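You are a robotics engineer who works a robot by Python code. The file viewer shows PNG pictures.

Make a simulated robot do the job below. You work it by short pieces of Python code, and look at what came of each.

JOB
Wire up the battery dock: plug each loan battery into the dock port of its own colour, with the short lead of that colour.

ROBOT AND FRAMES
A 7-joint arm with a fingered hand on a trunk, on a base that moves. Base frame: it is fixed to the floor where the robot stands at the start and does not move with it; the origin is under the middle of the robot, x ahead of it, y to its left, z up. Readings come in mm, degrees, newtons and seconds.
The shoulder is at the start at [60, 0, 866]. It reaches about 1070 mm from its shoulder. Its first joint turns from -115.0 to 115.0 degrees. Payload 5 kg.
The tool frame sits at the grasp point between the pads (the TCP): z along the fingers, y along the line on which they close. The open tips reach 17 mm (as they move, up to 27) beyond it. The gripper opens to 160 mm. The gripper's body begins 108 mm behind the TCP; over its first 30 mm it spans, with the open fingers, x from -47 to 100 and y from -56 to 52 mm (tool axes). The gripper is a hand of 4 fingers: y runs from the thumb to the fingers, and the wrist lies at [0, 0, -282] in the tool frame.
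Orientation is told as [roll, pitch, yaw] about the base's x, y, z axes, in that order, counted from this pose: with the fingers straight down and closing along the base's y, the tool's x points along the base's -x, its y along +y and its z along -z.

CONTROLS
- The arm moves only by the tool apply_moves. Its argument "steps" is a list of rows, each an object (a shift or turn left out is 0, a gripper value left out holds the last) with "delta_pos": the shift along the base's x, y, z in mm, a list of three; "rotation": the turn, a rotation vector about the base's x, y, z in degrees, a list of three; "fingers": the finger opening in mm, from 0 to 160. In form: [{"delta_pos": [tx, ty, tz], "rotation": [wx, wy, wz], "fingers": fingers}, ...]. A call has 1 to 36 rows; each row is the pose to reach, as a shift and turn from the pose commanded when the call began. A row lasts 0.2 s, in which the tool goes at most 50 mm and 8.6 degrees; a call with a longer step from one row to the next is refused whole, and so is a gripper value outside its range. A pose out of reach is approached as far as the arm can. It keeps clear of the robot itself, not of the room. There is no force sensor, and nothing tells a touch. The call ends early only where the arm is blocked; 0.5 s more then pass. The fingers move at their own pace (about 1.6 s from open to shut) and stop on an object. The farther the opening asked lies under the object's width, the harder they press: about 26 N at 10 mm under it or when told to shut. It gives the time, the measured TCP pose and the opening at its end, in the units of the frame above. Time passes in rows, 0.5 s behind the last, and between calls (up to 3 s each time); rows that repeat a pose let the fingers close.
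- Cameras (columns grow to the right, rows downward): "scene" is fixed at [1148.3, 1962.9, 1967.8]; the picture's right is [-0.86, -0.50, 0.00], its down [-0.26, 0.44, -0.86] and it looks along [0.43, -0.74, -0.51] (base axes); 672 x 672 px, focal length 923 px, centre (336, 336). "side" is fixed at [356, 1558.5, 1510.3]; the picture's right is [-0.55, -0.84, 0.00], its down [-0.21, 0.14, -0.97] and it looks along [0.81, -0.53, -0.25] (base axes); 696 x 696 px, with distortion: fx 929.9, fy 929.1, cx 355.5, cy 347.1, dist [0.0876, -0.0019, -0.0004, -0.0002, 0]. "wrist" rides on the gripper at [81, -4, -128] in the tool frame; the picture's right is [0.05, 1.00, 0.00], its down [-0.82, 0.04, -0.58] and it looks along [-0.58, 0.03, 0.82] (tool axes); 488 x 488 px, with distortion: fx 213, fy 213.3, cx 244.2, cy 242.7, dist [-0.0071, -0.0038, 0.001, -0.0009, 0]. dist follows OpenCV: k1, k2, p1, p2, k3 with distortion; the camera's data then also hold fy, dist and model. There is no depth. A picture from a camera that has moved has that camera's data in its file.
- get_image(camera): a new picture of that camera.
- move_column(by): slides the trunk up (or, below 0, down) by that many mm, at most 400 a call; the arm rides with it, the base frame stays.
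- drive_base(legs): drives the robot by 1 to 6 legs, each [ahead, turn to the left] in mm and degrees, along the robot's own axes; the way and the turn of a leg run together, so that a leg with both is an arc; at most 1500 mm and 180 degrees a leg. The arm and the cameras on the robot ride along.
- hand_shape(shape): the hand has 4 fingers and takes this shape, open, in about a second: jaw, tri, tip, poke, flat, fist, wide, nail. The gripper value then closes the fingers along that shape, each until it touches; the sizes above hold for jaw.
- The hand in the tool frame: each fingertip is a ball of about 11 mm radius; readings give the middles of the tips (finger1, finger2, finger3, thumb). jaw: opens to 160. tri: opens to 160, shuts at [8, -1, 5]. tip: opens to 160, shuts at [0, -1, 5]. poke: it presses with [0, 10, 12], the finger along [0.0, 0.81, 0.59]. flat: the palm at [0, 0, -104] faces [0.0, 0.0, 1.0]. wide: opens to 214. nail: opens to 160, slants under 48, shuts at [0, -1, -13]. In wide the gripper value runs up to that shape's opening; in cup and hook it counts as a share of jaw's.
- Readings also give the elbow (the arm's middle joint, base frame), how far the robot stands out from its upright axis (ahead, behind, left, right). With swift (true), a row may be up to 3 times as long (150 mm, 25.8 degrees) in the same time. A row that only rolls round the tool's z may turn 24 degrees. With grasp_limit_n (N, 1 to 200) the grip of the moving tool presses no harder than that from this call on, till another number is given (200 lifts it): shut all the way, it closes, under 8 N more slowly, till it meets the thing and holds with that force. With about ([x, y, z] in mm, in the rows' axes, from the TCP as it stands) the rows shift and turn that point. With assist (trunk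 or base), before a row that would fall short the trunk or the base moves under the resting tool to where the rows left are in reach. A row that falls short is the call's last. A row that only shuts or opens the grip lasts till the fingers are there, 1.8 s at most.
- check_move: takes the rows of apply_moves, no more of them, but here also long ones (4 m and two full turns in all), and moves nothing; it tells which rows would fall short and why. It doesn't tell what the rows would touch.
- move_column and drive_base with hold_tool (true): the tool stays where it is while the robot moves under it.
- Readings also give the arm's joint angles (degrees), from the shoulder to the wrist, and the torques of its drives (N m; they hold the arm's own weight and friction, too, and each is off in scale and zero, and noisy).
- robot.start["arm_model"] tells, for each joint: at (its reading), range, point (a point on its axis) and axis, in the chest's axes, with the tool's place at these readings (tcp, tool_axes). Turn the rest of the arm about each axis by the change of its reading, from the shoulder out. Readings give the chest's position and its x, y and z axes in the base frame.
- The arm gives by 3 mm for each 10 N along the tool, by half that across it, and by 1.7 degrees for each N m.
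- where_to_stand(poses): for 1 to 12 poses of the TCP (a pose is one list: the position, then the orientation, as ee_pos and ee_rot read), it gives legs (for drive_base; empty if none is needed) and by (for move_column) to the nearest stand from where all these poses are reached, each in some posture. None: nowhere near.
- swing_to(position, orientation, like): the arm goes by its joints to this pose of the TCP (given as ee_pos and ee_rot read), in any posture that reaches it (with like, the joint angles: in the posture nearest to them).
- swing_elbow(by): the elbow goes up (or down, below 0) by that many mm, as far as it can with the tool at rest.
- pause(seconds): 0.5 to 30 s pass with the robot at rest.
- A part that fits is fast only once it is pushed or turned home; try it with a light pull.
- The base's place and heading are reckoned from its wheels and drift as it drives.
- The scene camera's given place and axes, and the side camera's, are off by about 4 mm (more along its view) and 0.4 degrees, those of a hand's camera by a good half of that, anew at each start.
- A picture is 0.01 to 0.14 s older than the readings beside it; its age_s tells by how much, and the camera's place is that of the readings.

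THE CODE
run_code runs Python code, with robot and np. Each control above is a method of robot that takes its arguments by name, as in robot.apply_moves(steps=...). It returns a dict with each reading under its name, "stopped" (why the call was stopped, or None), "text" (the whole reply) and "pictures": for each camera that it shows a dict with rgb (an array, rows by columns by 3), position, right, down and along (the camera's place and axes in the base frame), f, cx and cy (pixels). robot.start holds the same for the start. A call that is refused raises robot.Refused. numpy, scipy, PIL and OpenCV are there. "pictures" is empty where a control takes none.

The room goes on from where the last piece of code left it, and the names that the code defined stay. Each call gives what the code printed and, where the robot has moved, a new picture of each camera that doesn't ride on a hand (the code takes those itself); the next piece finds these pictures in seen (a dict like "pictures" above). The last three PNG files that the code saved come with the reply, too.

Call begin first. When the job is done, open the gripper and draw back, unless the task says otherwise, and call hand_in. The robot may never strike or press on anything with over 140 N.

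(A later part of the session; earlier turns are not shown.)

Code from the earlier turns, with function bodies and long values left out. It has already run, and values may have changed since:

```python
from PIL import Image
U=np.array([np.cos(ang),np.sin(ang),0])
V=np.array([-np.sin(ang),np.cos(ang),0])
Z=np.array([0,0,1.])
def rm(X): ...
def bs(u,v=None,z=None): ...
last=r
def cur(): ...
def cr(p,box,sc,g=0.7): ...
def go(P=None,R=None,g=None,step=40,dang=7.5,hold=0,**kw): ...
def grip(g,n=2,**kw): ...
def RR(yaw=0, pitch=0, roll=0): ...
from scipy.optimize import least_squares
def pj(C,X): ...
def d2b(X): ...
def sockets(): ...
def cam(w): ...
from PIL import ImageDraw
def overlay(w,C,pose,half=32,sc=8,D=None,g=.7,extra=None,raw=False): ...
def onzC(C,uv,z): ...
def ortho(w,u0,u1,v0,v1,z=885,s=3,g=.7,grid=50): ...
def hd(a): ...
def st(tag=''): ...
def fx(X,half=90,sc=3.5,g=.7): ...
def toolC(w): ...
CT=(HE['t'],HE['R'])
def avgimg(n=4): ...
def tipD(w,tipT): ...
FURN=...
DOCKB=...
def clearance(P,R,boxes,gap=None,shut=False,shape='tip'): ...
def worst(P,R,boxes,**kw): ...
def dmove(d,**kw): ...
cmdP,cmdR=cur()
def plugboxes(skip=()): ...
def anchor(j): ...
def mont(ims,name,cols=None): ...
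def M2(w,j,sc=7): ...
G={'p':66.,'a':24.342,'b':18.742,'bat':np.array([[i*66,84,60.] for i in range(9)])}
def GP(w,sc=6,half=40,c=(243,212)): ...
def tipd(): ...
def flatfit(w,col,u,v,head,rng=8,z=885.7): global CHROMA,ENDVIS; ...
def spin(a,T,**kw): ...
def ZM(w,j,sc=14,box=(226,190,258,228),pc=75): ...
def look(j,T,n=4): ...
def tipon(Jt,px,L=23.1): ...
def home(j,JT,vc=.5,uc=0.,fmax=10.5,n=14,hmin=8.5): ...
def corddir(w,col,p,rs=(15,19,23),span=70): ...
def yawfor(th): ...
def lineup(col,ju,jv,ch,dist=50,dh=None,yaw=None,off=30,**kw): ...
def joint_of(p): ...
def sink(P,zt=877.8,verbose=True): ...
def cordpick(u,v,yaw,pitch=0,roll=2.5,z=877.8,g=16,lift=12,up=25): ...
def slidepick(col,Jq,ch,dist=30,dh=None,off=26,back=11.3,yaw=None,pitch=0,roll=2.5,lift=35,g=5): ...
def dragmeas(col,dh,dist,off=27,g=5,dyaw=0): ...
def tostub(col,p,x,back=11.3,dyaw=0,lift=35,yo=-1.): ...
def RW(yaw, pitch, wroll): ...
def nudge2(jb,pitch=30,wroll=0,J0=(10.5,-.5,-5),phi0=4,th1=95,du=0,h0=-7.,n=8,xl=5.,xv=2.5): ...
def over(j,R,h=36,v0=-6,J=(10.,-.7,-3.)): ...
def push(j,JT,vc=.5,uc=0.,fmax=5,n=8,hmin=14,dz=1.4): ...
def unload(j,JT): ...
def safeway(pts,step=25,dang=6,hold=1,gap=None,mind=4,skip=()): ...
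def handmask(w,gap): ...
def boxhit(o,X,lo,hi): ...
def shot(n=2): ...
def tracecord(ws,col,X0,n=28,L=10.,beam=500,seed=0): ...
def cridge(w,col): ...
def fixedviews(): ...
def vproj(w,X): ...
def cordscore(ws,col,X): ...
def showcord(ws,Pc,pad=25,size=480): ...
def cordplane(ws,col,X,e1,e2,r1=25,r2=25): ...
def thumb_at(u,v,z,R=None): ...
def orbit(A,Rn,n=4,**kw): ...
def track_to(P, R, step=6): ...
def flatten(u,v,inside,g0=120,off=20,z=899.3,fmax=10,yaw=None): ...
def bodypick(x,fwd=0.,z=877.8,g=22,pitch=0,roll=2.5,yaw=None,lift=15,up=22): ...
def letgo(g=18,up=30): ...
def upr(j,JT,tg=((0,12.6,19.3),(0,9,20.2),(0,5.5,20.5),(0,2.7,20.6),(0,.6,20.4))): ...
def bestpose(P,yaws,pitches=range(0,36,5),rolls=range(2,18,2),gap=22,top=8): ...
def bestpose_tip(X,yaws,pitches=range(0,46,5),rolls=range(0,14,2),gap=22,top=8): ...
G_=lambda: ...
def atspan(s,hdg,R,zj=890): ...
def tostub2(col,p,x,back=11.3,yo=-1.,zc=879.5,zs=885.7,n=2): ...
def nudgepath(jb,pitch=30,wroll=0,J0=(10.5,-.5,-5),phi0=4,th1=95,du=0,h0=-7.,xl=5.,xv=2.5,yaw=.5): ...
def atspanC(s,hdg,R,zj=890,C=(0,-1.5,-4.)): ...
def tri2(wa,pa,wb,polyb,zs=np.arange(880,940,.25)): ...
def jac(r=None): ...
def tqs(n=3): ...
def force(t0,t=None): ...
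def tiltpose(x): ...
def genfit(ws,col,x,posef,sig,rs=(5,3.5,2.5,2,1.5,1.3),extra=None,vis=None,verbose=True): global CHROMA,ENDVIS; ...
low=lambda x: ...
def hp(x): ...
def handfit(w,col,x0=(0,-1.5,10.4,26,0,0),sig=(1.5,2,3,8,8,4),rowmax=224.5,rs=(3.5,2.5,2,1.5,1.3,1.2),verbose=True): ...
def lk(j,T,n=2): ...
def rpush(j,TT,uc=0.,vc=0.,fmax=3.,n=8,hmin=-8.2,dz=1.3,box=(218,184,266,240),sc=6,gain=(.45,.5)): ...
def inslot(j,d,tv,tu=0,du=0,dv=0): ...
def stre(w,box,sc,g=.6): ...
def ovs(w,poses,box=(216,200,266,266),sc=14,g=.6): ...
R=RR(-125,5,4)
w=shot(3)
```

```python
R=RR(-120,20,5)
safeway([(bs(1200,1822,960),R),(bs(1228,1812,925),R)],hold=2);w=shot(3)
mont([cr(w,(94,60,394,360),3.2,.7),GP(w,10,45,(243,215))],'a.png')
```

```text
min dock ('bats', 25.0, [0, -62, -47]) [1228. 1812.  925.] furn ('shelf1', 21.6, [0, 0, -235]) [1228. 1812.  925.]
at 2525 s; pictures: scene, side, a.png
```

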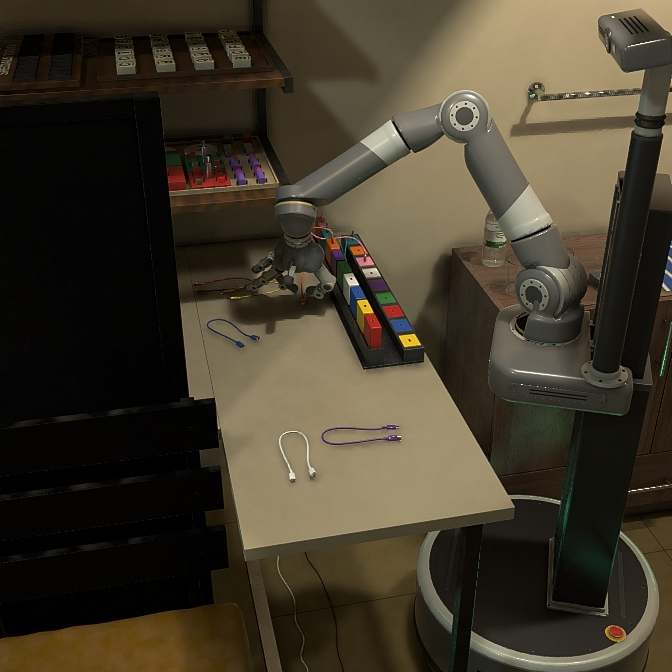

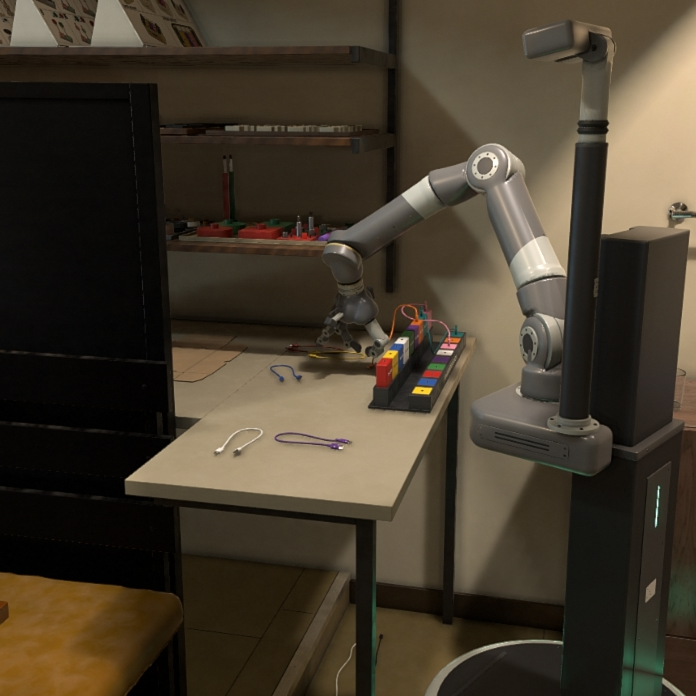

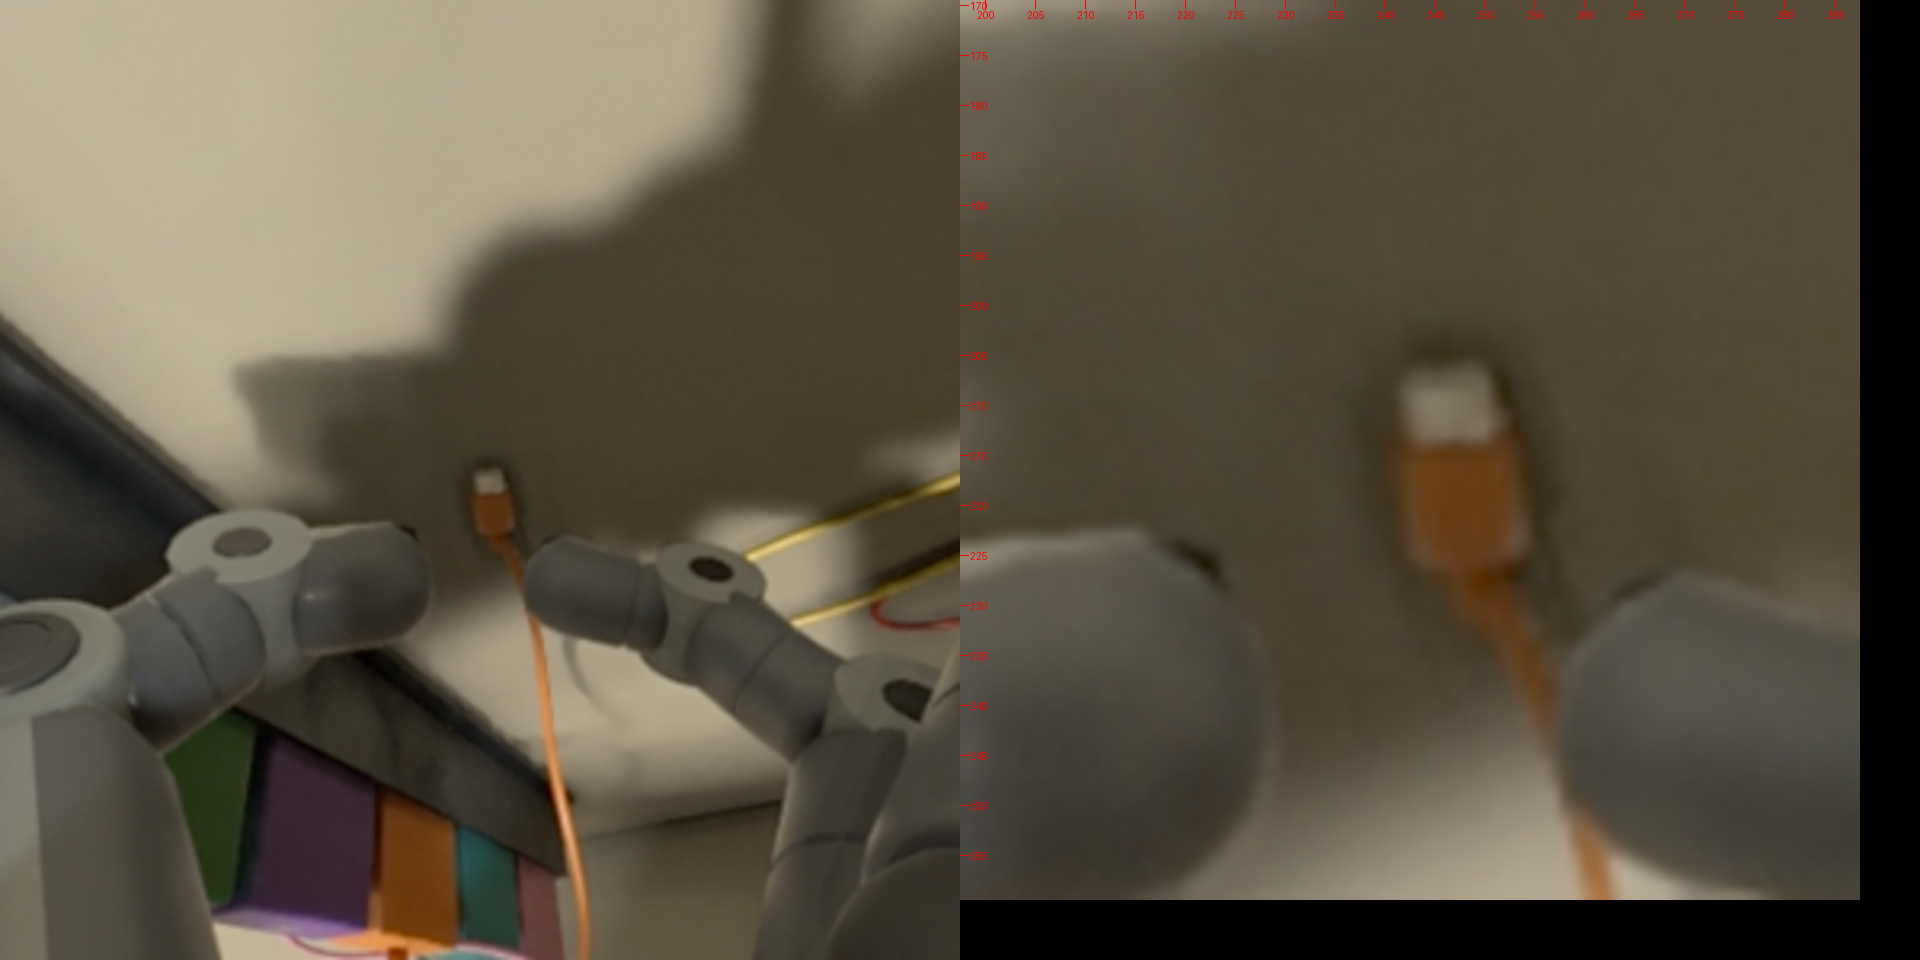

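```python
q=rm(onzC(cam(w),(247.5,219),886));p,x=flatfit(w,'orange',q[0],q[1],155)
J=p[0]-15.4*p[1][:,0];print(rm(J))
B2={k:v for k,v in {**DOCKB,**plugboxes()}.items() if not k.startswith('desk')}
for pi in (-25,-20,-15,-10,0,10,15,20):
    for ro in (3,5):
        R=RR(x[2]-270,pi,ro);P=J-R@np.array([1.,-1,-3.5]);print(pi,ro,worst(P,R,B2,gap=18,shape='nail'),worst(P,R,FURN,gap=18),worst(P+Z*25,R,FURN,gap=18)[1])
mont([overlay(w,cam(w),p,half=30,sc=10)],'a.png')
```

```text
coarse 0.62 [1252.98 1801.45  885.7 ] 165.0
flat [1258.21 1805.21  161.  ] 32.8
[1265.49 1802.7   885.7 ]
-25 3 ('bats', -4.2, [-20, -26, -125]) ('shelf1', 10.1, [0, 0, -262]) 5.2
-25 5 ('bats', -8.1, [-20, -26, -125]) ('shelf1', 18.4, [0, 0, -262]) 12.6
-20 3 ('holder', -2.9, [0, -62, -47]) ('shelf1', 1.4, [0, 0, -262]) -2.7
-20 5 ('holder', -4.1, [0, -62, -47]) ('shelf1', 9.8, [0, 0, -262]) 4.8
-15 3 ('holder', -1.7, [0, -62, -47]) ('shelf1', -6.5, [0, 0, -262]) -10.0
-15 5 ('holder', -3.1, [0, -62, -47]) ('shelf1', 2.0, [0, 0, -262]) -2.4
-10 3 ('holder', -0.4, [0, -62, -47]) ('shelf1', -13.9, [0, 0, -262]) -16.8
-10 5 ('holder', -1.9, [0, -62, -47]) ('shelf1', -5.4, [0, 0, -262]) -9.1
0 3 ('holder', 2.0, [0, -62, -47]) ('shelf1', -28.5, [0, 0, -262]) -29.9
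0 5 ('holder', 0.3, [0, -62, -47]) ('shelf1', -20.0, [0, 0, -262]) -22.2
10 3 ('holder', 4.1, [0, -62, -47]) ('shelf1', -41.1, [0, 0, -262]) -42.6
10 5 ('holder', 2.4, [0, -62, -47]) ('shelf1', -32.1, [0, 0, -262]) -34.5
15 3 ('holder', 5.1, [0, -62, -47]) ('shelf1', -27.7, [0, 0, -262]) -33.9
15 5 ('holder', 3.4, [0, -62, -47]) ('shelf1', -22.0, [0, 0, -262]) -28.1
20 3 ('holder', 6.1, [0, -62, -47]) ('shelf1', -7.4, [0, 0, -262]) -16.2
20 5 ('holder', 4.4, [0, -62, -47]) ('shelf1', -3.8, [0, 0, -262]) -12.7
at 2525 s; pictures: a.png
```

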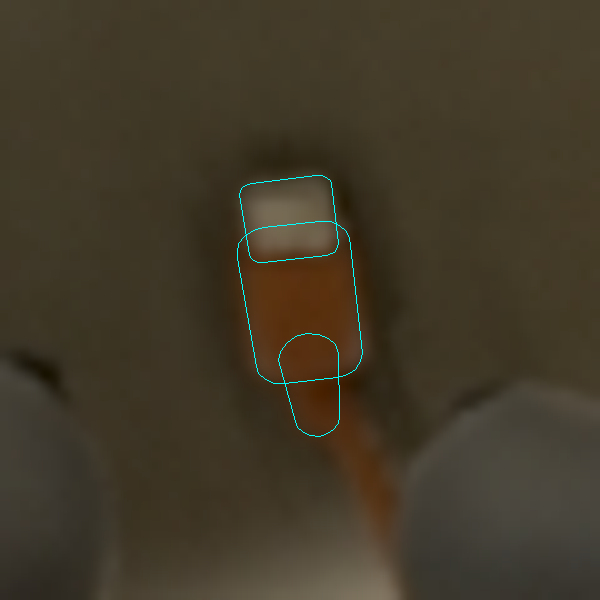

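```python
R=RR(-109,31,5.5);NP=np.array([4.,-1,-3.2])
def rearP(p,R,s=3.5,NP=NP,dz=0.): return p[0]-(15.4-s)*p[1][:,0]-R@NP+Z*dz
off=cmdP-toolC(w)[0];P=rearP(p,R,dz=.3)
print(rm(P),worst(P,R,B2,gap=12,shape='nail'),worst(P,R,FURN,gap=12),worst(P+Z*14-hd(-20)*8,R,FURN,gap=12))
safeway([(bs(1235,1812,915),R),(P+off*[1,1,0]+Z*12+hd(161)*5,R)],step=8,dang=4,hold=1,gap=12,mind=2);grip(12,3);w=shot(3);p,x=flatfit(w,'orange',x[0],x[1],x[2],rng=3)
ims=[overlay(w,cam(w),p,half=30,sc=10)]
off=cmdP-toolC(w)[0];P=rearP(p,R,dz=.3);go(P+off*[1,1,0]+Z*3,step=4,hold=1);t0=tqs(2);w=shot(2);off=cmdP-toolC(w)[0]
go(P+off,step=2,hold=2);w=shot(3);print(force(t0));Pm,Rm=toolC(w);p,x=flatfit(w,'orange',x[0],x[1],x[2],rng=2)
print('joint in tool',Rm.T@(p[0]-15.4*p[1][:,0]-Pm),'want',R.T@(p[0]-15.4*p[1][:,0]-P),rm(Pm))
mont(ims+[overlay(w,cam(w),p,half=30,sc=10)],'a.png')
```

```text
[1267.35 1803.44  885.41] ('holder', 7.4, [0, -61, -47]) ('shelf1', 40.1, [0, 0, -235]) ('shelf1', 40.0, [0, 0, -235])
min dock ('holder', 11.2, [0, -61, -47]) [1262.68 1804.92  897.41] furn ('shelf1', 30.6, [0, 0, -235]) [1229.75 1812.    922.5 ]
coarse 0.85 [1256.06 1805.84  885.7 ] 160.99664303486986
flat [1253.85 1806.24  155.05] 40.4
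[ 0.32 -0.15 -0.32]
coarse 0.9 [1254.58 1805.56  885.7 ] 165.04597440431695
flat [1252.02 1806.03  162.13] 41.5
joint in tool [ 1.88 -1.04 -3.59] want [ 2.56 -1.33 -2.01] [1262.99 1803.86  883.65]
at 2531 s; pictures: scene, side, a.png
```

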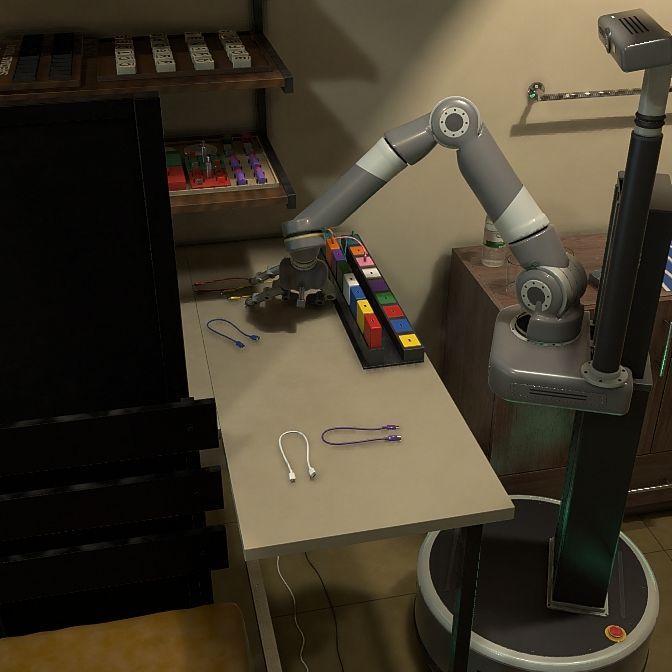

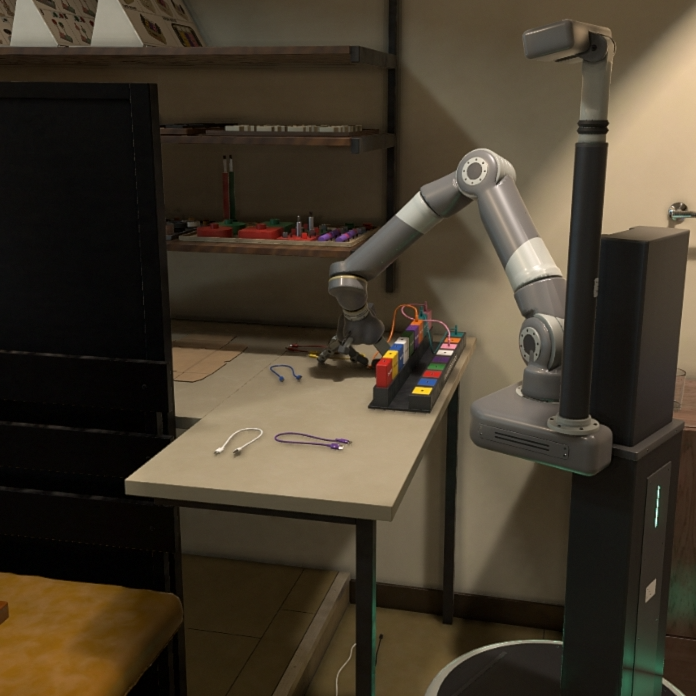

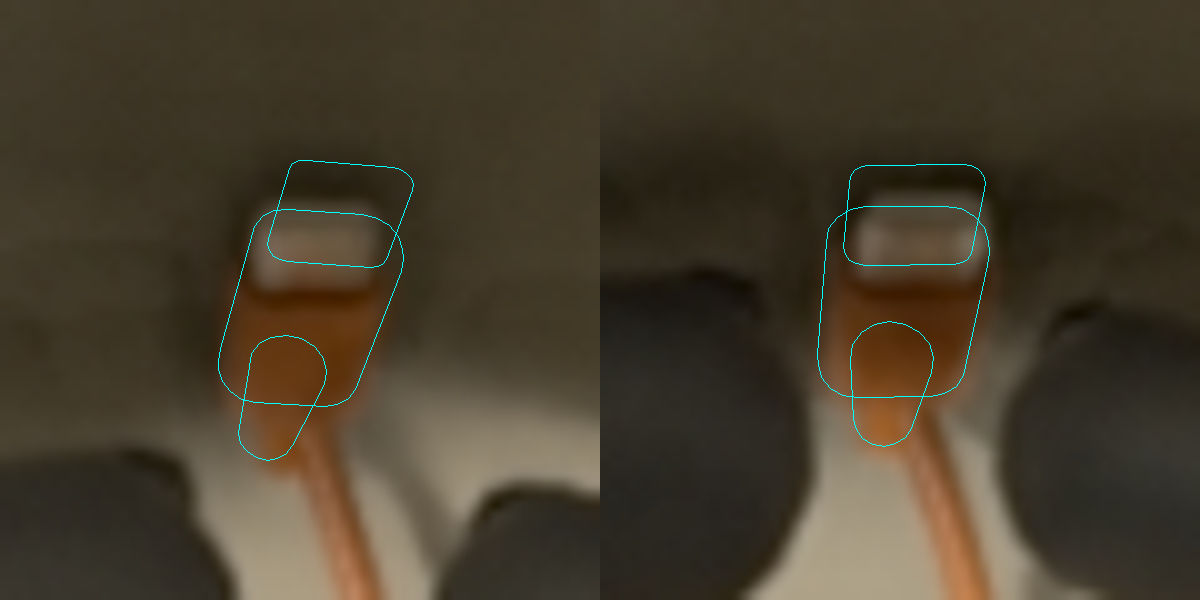

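```python
go(cmdP+Z*1.2-hd(161)*.6,hold=1);w0=avgimg(2)
grip(0,4,grasp_limit_n=6);w1=avgimg(2);st('shut')
go(cmdP+Z*10+hd(161)*8,step=4,hold=2);w2=avgimg(3);st('up')
mont([stre(w_,(216,196,270,256),10) for w_ in (w0,w1,w2)],'a.png')
```

```text
shut err [-1.38  1.7   1.78] rot [-0.55  0.67  0.33] gap 2.4 tips [[-0.2, 11.4, -10.8], [-0.5, -14.8, -13.7]] idle -6.8 2.4 tq [1.84, -21.36, 3.01, -4.66, -0.58, 0.77, -0.01]
up err [-0.33  1.19  1.68] rot [-0.25  0.67  0.33] gap 2.4 tips [[-0.2, 11.4, -10.8], [-0.5, -14.8, -13.7]] idle 1.0 5.1 tq [1.36, -21.57, 3.82, -4.94, -0.72, 0.48, 0.0]
at 2535 s; pictures: scene, side, a.png
```

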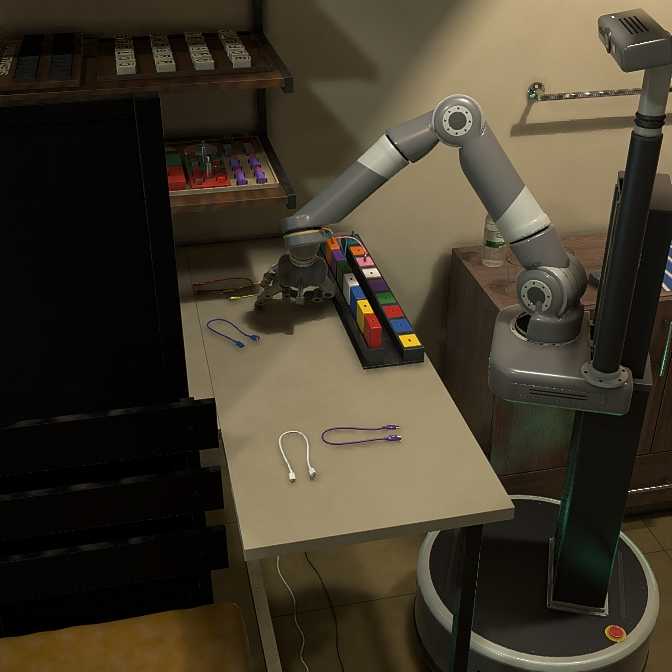

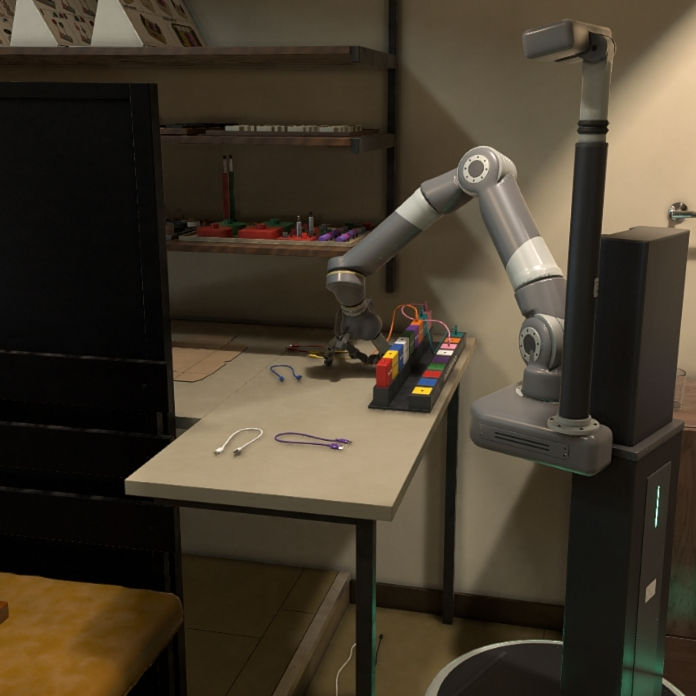

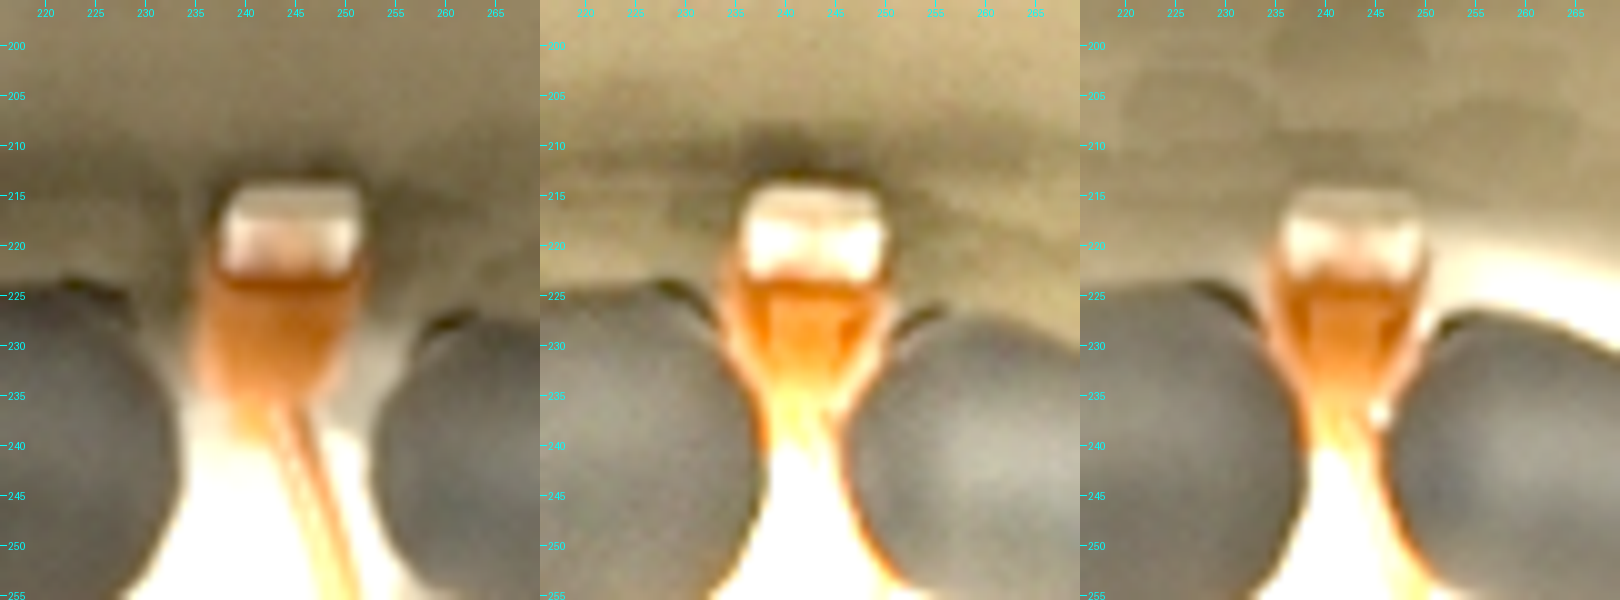

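```python
An=anchor(15)
for hdg in (148,152,156):
  for s in (255,268):
    d=np.sqrt(s*s-(An[2]-886)**2);X=An+hd(hdg)*d;X[2]=886
    for yaw in (-109,-125):
        o=[]
        for pi in (10,0,-10,-20):
            R_=RR(yaw,pi,4);P=X-R_@NP;o.append((worst(P,R_,B2,gap=2,shape='nail',shut=True)[1],worst(P+Z*10,R_,FURN,gap=2)[1]))
        print(hdg,s,rm(X),yaw,o)
```

```text
148 255 [1173.46 1830.69  886.  ] -109 [(31.3, 37.0), (29.0, -1.3), (26.8, -32.5), (24.2, -22.4)]
148 255 [1173.46 1830.69  886.  ] -125 [(40.0, 36.2), (36.0, 3.3), (25.9, -18.3), (12.9, -1.7)]
148 268 [1161.31 1838.29  886.  ] -109 [(38.9, 49.0), (36.6, 10.5), (34.3, -30.0), (31.7, -30.0)]
148 268 [1161.31 1838.29  886.  ] -125 [(47.5, 48.2), (43.6, 15.2), (33.2, -14.5), (20.3, -9.3)]
152 255 [1165.43 1816.79  886.  ] -109 [(17.5, 45.1), (15.2, 9.6), (12.9, -16.5), (10.5, -8.5)]
152 255 [1165.43 1816.79  886.  ] -125 [(26.1, 44.1), (22.1, 13.5), (13.0, -2.4), (-0.6, 11.2)]
152 268 [1152.78 1823.52  886.  ] -109 [(24.2, 57.5), (21.9, 20.3), (19.6, -13.7), (17.1, -15.3)]
152 268 [1152.78 1823.52  886.  ] -125 [(32.8, 56.7), (28.8, 24.4), (19.2, 1.2), (5.9, 6.1)]
156 255 [1158.4  1802.36  886.  ] -109 [(3.2, 53.7), (1.0, 21.2), (-1.4, -0.5), (-3.7, 5.9)]
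156 255 [1158.4  1802.36  886.  ] -125 [(11.8, 51.5), (7.8, 24.7), (0.5, 13.5), (-13.9, 25.2)]
156 268 [1145.3  1808.19  886.  ] -109 [(8.9, 65.7), (6.7, 31.1), (4.3, 2.7), (2.1, 0.1)]
156 268 [1145.3  1808.19  886.  ] -125 [(17.5, 64.1), (13.6, 34.9), (5.4, 17.2), (-8.7, 22.6)]
at 2535 s; pictures: none, as the robot has not moved
```

```python
Pk,Rk=w1['tcp'];zk=(Pk+Rk@NP)[2];print(zk)
X=bs(1156,1822,zk+6);R1=RR(-122,31,5.5)
safeway([(bs(1200,1816,zk+12)-R1@NP,R1),(X-R1@NP,R1)],step=10,hold=2,mind=2);ims=[stre(avgimg(2),(216,186,270,256),6)]
for pi,ro in ((31,5.5),(22,4.5),(13,3.5),(4,3),(-5,3)):
    R_=RR(-122,pi,ro);e=cur()[0]-cmdP;X[2]=885.4;go(X-R_@NP-e*[0,0,.7],R_,step=3,dang=3,hold=1);P,Rm=cur();print(pi,rm(P+Rm@NP),tipd(),last['fingertips'][0][2]);ims.append(stre(avgimg(2),(216,186,270,256),6))
mont(ims,'a.png')
```

```text
887.7353490021154
min dock ('holder', 14.7, [0, -61, -47]) [1247.94 1807.45  895.96] furn ('shelf1', 51.6, [0, 0, -235]) [1247.94 1807.45  895.96]
STOP None err [ 0.32 -0.2   7.33] 3.046061859558218 [15.8, 34.8, 34.9, 104.5, -78.7, 78.0, 33.8]
31 [1156.33 1821.82  891.12] 26.200000000000003 1.7
STOP None err [2.23 0.04 8.42] 3.3494454442943566 [24.2, 33.7, 40.0, 105.8, -71.8, 70.5, 31.5]
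22 [1158.23 1822.04  888.7 ] 26.200000000000003 1.7
13 [1156.88 1821.52  886.67] 26.700000000000003 1.7
4 [1158.31 1821.79  886.63] 26.0 1.7
Traceback (most recent call last):
  File "code383", line 5, in <module>
    R_=RR(-122,pi,ro);e=cur()[0]-cmdP;X[2]=885.4;go(X-R_@NP-e*[0,0,.7],R_,step=3,dang=3,hold=1);P,Rm=cur();print(pi,rm(P+Rm@NP),tipd(),last['fingertips'][0][2]);ims.append(stre(avgimg(2),(216,186,270,256),6))
                                                 ~~^^^^^^^^^^^^^^^^^^^^^^^^^^^^^^^^^^^^^^^^^^^^
  File "code6", line 34, in go
    return run(ps+[ps[-1]]*hold,g,**kw)
  File "code145", line 10, in run
    if d<8: raise RuntimeError(f'too close to {k} {d} {s_} at {rm(P)}')
            ^^^^^^^^^^^^^^^^^^^^^^^^^^^^^^^^^^^^^^^^^^^^^^^^^^^^^^^^^^^
RuntimeError: too close to shelf1 2.4 [0, 0, -290] at [1159.76 1821.02  877.54]
at 2543 s; pictures: scene, side
```

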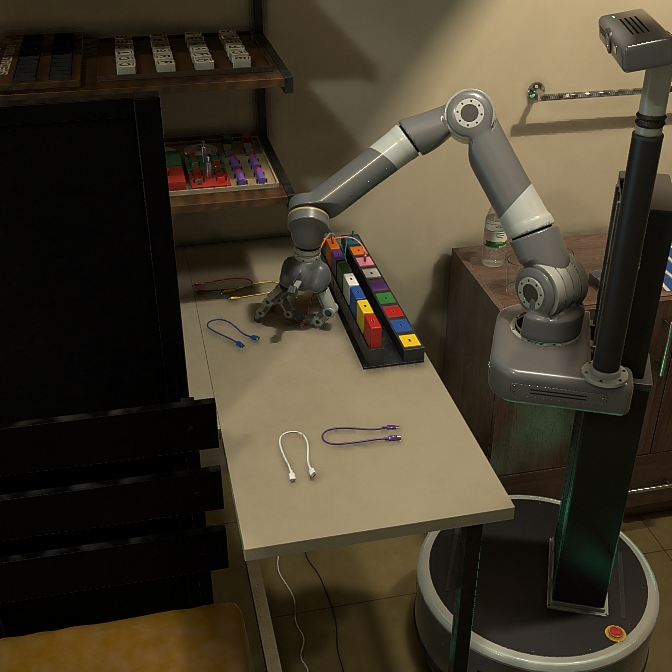

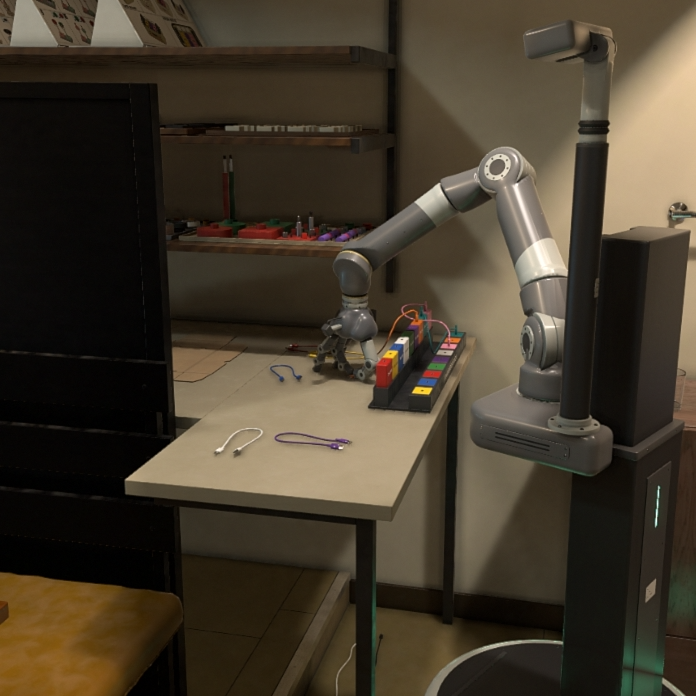

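```python
print(rm(cmdP),rm(cur()[0]));go(cur()[0]+Z*10-U*3,RR(-122,6,4),step=4,hold=2);w=avgimg(3);st()
mont(ims+[stre(w,(216,186,270,256),6)],'a.png')
```

```text
[1160.19 1820.76  877.54] [1162.52 1820.57  883.8 ]
 err [-0.12  0.31 -1.4 ] rot [ 0.18  0.41 -0.17] gap 2.4 tips [[-0.9, 11.2, -10.6], [-0.5, -14.8, -13.7]] idle 3.7 5.1 tq [0.99, -20.88, 5.89, -6.49, -0.35, -0.05, 0.08]
at 2544 s; pictures: scene, side, a.png
```

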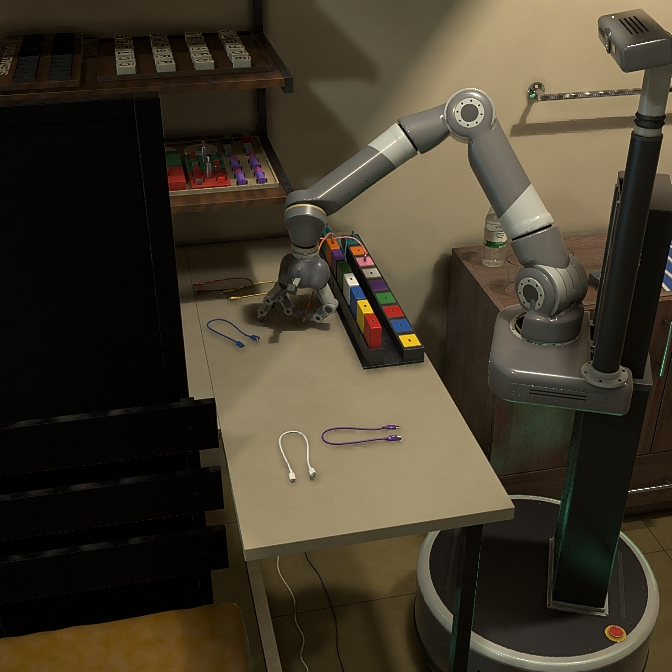

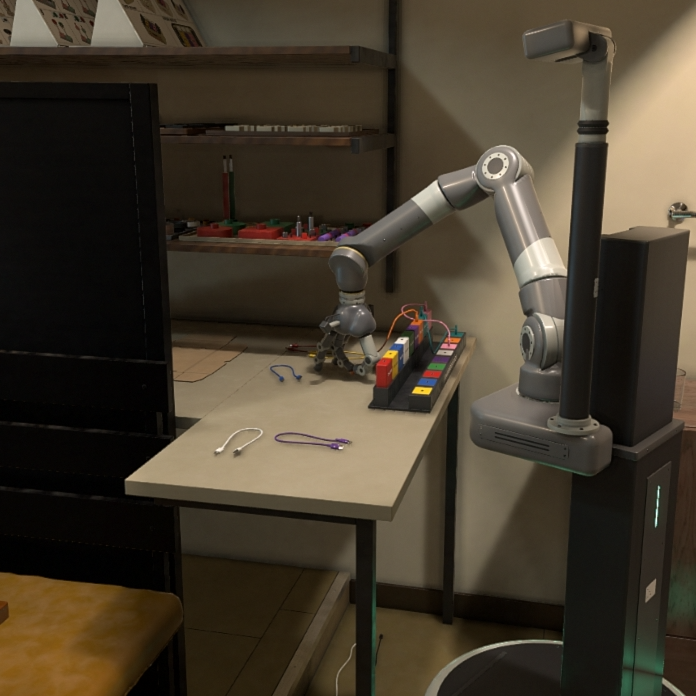

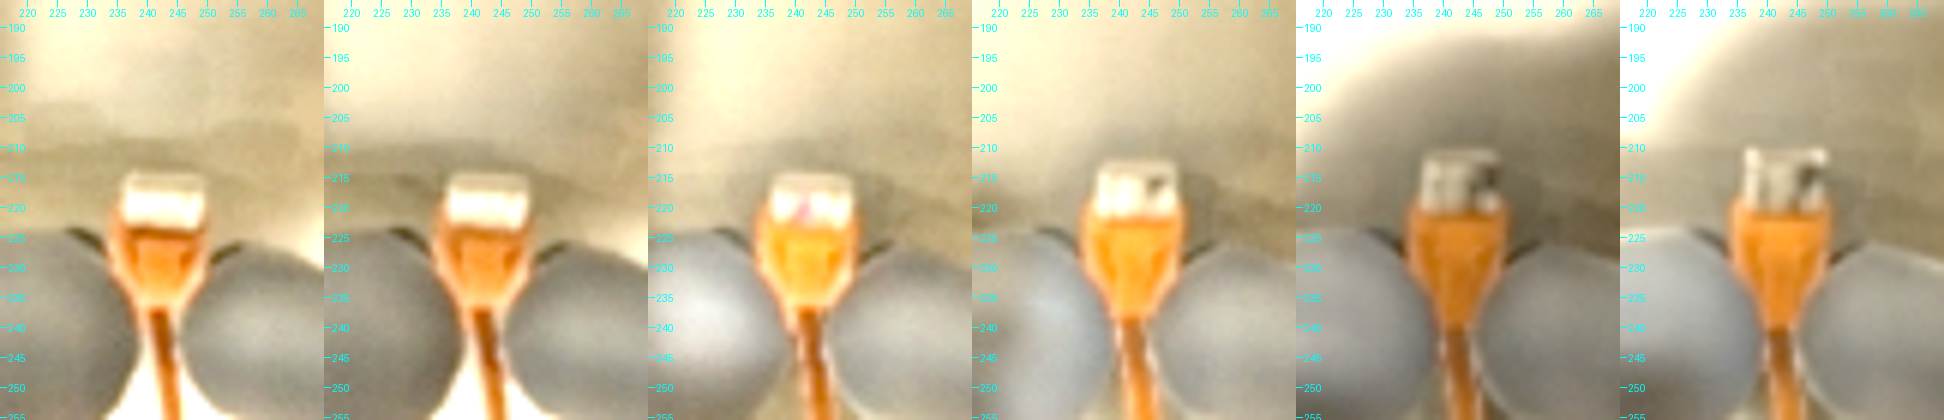

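```python
def rowsof(x0,s,th,zc=-3.2,y=-1.7):
    a=np.array([np.sin(np.radians(th)),0,np.cos(np.radians(th))]);n=np.array([a[2],0,-a[0]]);F=np.array([x0,y,zc])+a*(15.4-s)
    r=lambda l,m:pj(CT,F+a*l+n*m)[1]
    see=(CT[0]-F)@a>0
    return np.array([min(r(7.7,1.25),r(7.7,-1.25)),r(0,1.25) if see else r(0,3),r(-15.4,3),max(r(-25.2,2.2),r(-25.2,-2.2))])
def solve_rows(obs,x=(2,4,90)):
    m=[i for i,o in enumerate(obs) if o is not None];o=np.array([obs[i] for i in m])
    r=least_squares(lambda x:np.r_[rowsof(*x)[m]-o,(x-np.array(x_))*[.02,.02,.002]],x_:=np.array(x,float));print('x0,s,th',r.x,'res',r.fun[:len(m)],'rows',rowsof(*r.x));return r.x
solve_rows((214,223,237,None),(2,4,120));solve_rows((210.4,220.5,240,None),(2,4,100))
mont([stre(w,(216,196,270,256),14,.8)],'a.png')
```

```text
x0,s,th [  8.8   13.43 117.51] res [-0.31  0.45 -0.13] rows [213.69 223.45 236.87 242.1 ]
x0,s,th [ 9.49 13.36 99.65] res [-0.68  0.89 -0.19] rows [209.72 221.39 239.81 248.5 ]
at 2544 s; pictures: a.png
```

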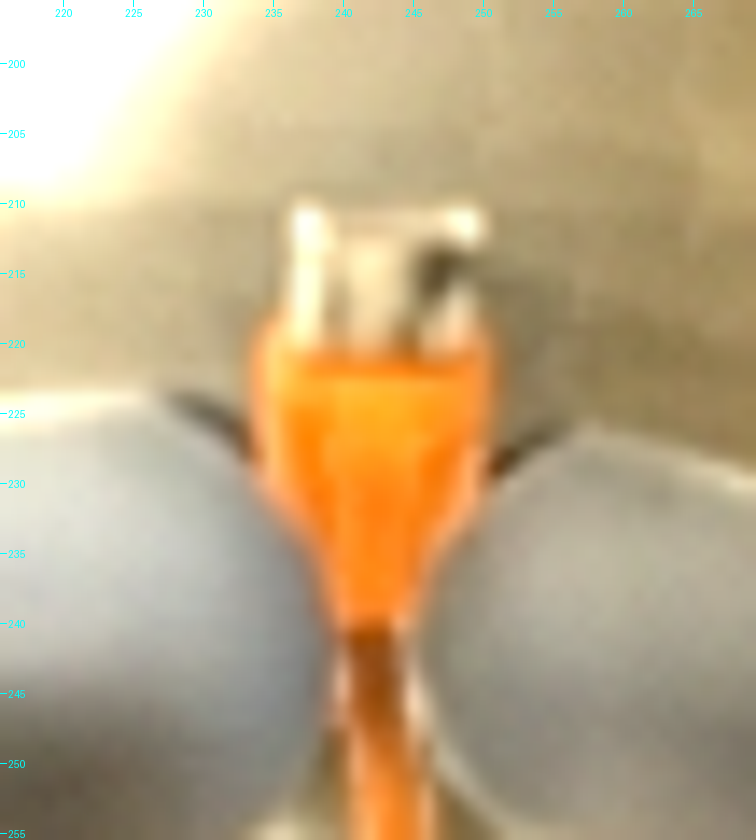

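```python
TTn=np.array([20.5,-1.7,-6.]);Rs=RR(-90,40,0)
Sg=(sockets()[12]+sockets()[13])/2;print(rm(d2b(Sg)),G)
Ps=d2b(Sg+[0,0,25])-Rs@TTn
safeway([(bs(1160,1825,960),RR(-115,15,4)),(bs(1175,1800,1030),RR(-100,30,2)),(Ps+Z*15,Rs),(Ps,Rs)],step=15,hold=2);w=shot(3);print(tipd(),w['ns'])
im=Image.fromarray(cr(w,(164,140,324,300),6,.7));d=ImageDraw.Draw(im)
for du in (-6,6):
    q=pj(cam(w),d2b(Sg+np.array([[du,-12,0],[du,12,0]])));d.line([tuple((x_-[164,140]+.5)*6) for x_ in q],fill='red')
mont([np.array(im)]+fx(bs(1280,1750,960),half=70,sc=5),'a.png')
```

```text
[1203.53 1707.4   980.69] {'p': 66.0, 'a': 24.342, 'b': 18.742, 'bat': array([[  0.,  84.,  60.],
       [ 66.,  84.,  60.],
       [132.,  84.,  60.],
       [198.,  84.,  60.],
       [264.,  84.,  60.],
       [330.,  84.,  60.],
       [396.,  84.,  60.],
       [462.,  84.,  60.],
       [528.,  84.,  60.]])}
min dock ('bats', 30.8, [0, -19, -2]) [1223.09 1709.1  1014.27] furn ('shelf1', 42.1, [-30, 57, -72]) [1202.48 1748.06 1029.58]
26.0 (4, 82)
at 2549 s; pictures: scene, side, a.png
```

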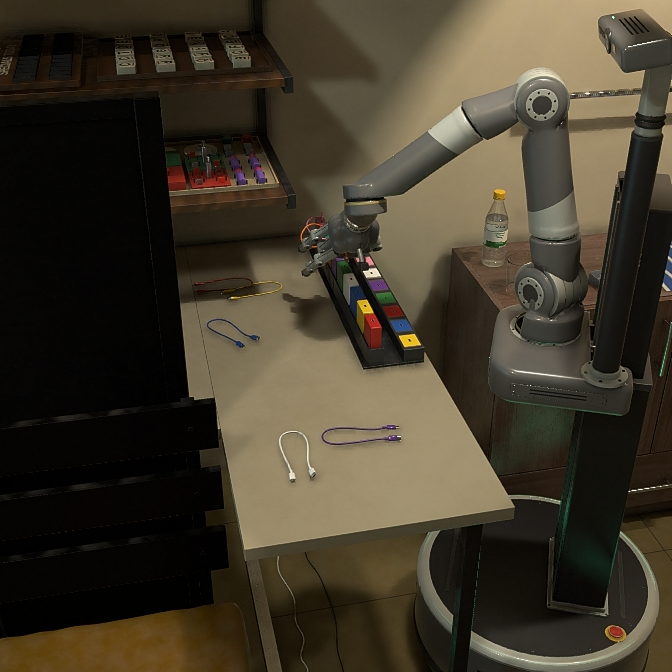

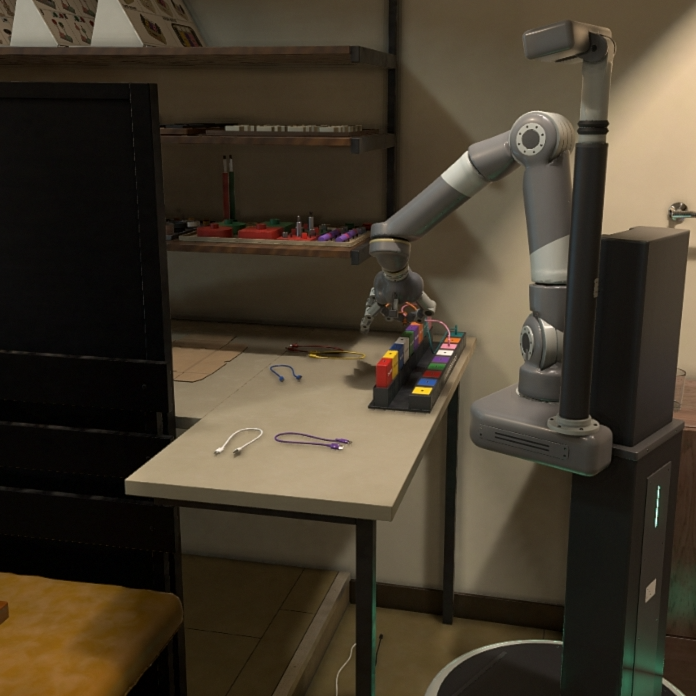

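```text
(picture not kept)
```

```python
def tipS(w,T): return tipD(w,T)-Sg
def sview(w): return stre(w,(216,186,270,262),5,.7)
def sgo(tgt,T,n=2):
    for it in range(n):
        w=shot(1);e=np.array(tgt)-tipS(w,T)
        if np.abs(e).max()<.4:break
        dmove(e*(.7 if np.linalg.norm(e)<3 else .95))
    return shot(2)
w=sgo((-2,0,5),TTn,3);t0=tqs(3);ims=[sview(w)]
for tg in ((-2.5,0,1),(-3,0,-1),(-3.5,0,-2.5),(-5,0,-2.8),(-6.5,0,-2.8)):
    w=sgo(tg,TTn,1);F=force(t0);print(tipS(w,TTn),F,tipd());ims.append(sview(w))
    if np.linalg.norm(F)>2.5:break
mont(ims,'a.png')
```

```text
[-2.6   0.48  1.65] [-0.2   0.07 -0.06] 26.0
[-3.44  0.79 -0.61] [-1.22 -0.31  0.8 ] 26.0
[-3.71 -0.19 -1.34] [-1.12 -0.74 -2.55] 26.0
at 2555 s; pictures: scene, side, a.png
```

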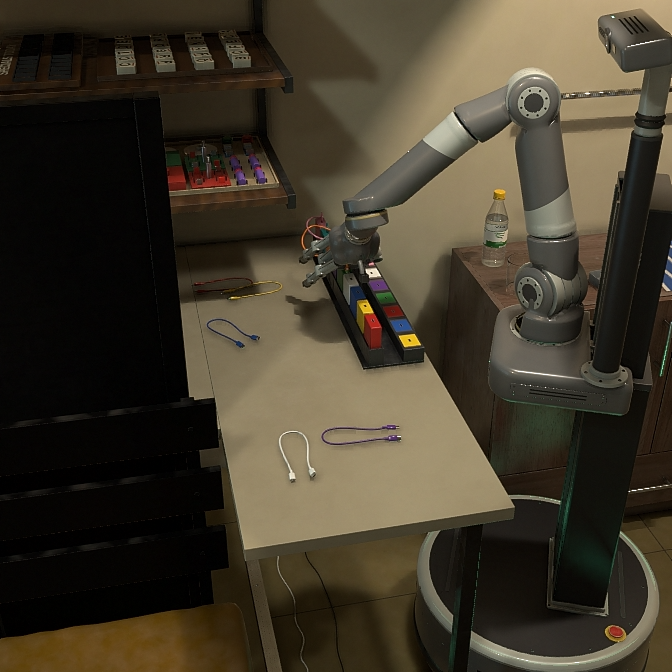

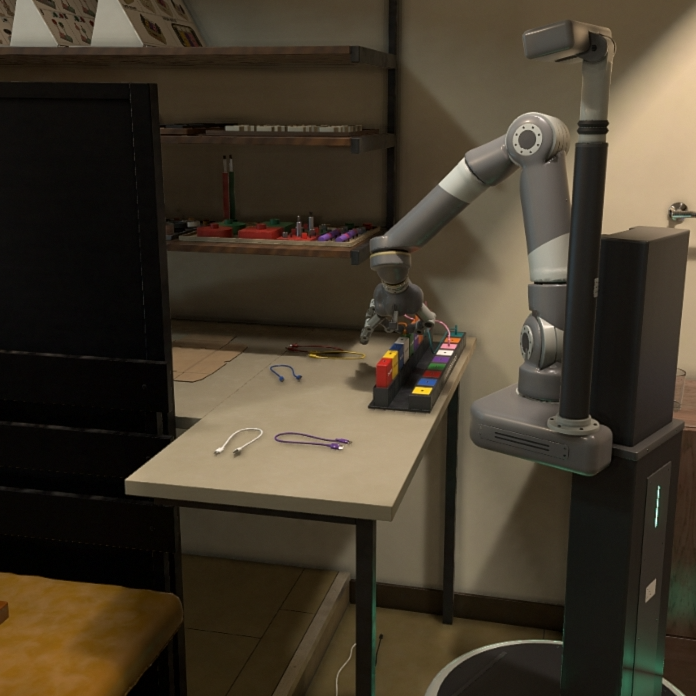

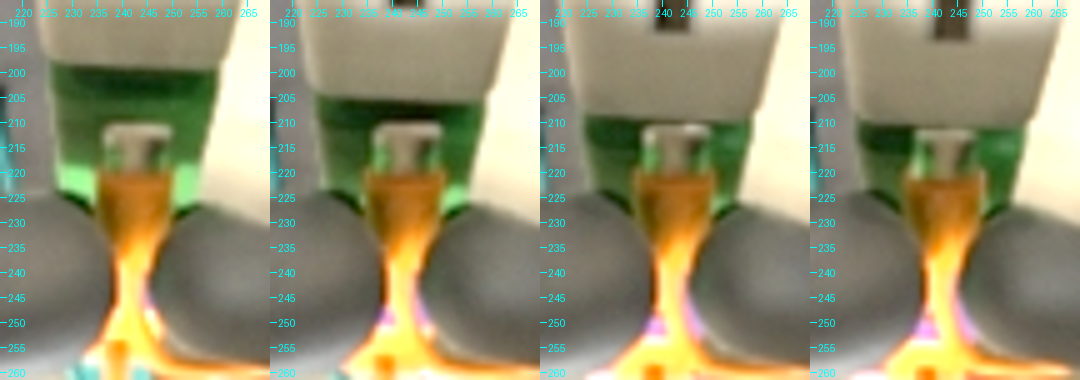

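```python
Rs=RR(-90,48,0);TTn=np.array([20.3,-1.7,-6.8])
c=clearance(d2b(Sg+[-4,0,-4])-Rs@TTn,Rs,{'b':((940,1695,883),(1190,1723,981))},gap=2,shut=True,shape='nail');print(c)
dmove([1,0,4]);orbit(cmdP+cmdR@TTn,Rs,n=3)
w=sgo((-2,0,2),TTn,2);t0=tqs(3);ims=[sview(w)]
for tg in ((-2.5,0,-1),(-3,0,-2.8),(-4,0,-3.6),(-5.5,0,-3.8),(-7,0,-3.6),(-8.5,0,-3.2)):
    w=sgo(tg,TTn,1);F=force(t0);print(tipS(w,TTn),F,tipd());ims.append(sview(w))
    if np.linalg.norm(F)>2.8:break
mont(ims,'a.png')
```

```text
{'b': (11.1, [0, -14, -14])}
[-2.64 -0.52 -1.41] [-0.29 -0.11 -1.26] 26.0
[-2.82  0.57 -2.27] [ 0.22 -0.08  0.28] 26.0
[-3.8  -0.11 -2.62] [-2.08 -0.76 -2.23] 25.3
at 2560 s; pictures: scene, side, a.png
```

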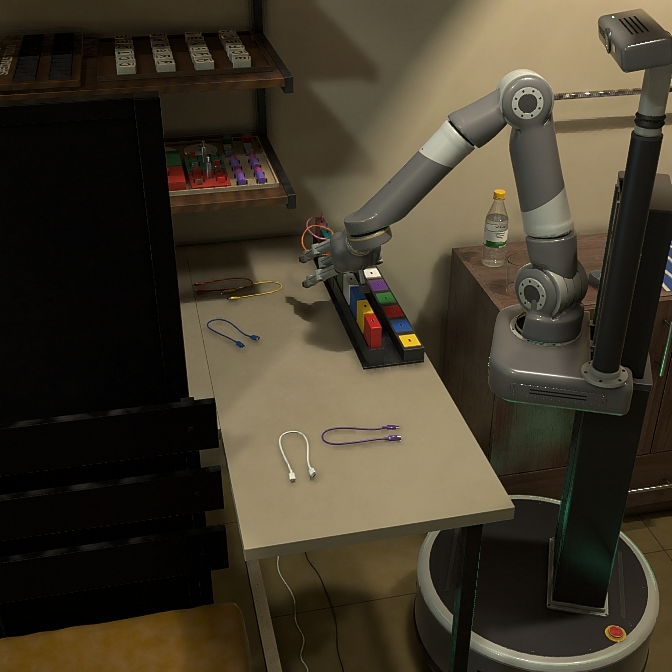

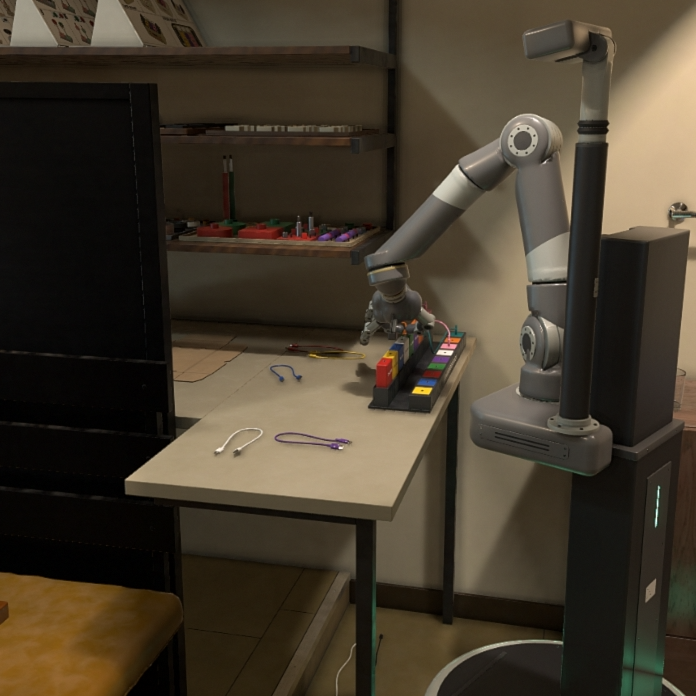

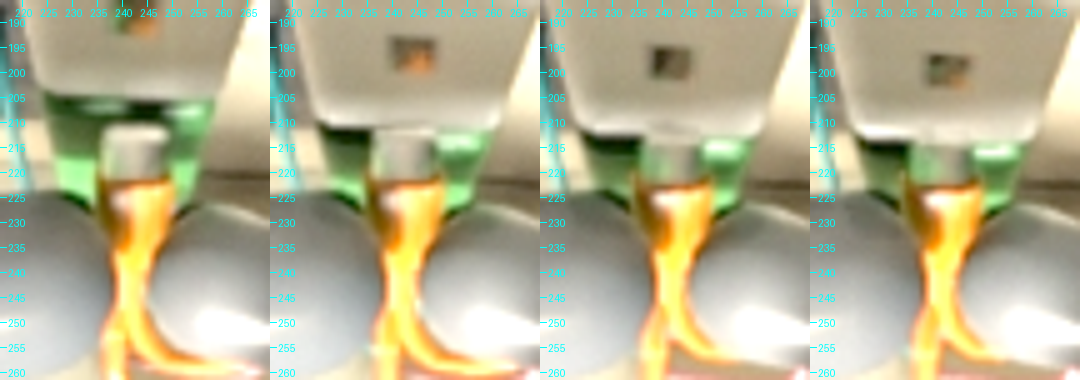

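```python
ims=[]
for tg in ((-1.3,0,-2.8),(-1.5,0,-4.3),(-2.3,0,-5),(-3.8,0,-5),(-5.3,0,-4.6)):
    w=sgo(tg,TTn,1);F=force(t0);print(tipS(w,TTn),F,tipd());ims.append(sview(w))
    if np.linalg.norm(F)>3.2:break
mont(ims,'a.png')
```

```text
[-2.02  0.57 -2.59] [-0.18 -0.38 -0.55] 26.1
[-1.27  0.38 -3.3 ] [-0.25 -0.16 -1.41] 26.1
[-1.22  0.37 -4.34] [-2.76 -0.58 -2.63] 26.1
at 2562 s; pictures: scene, side, a.png
```

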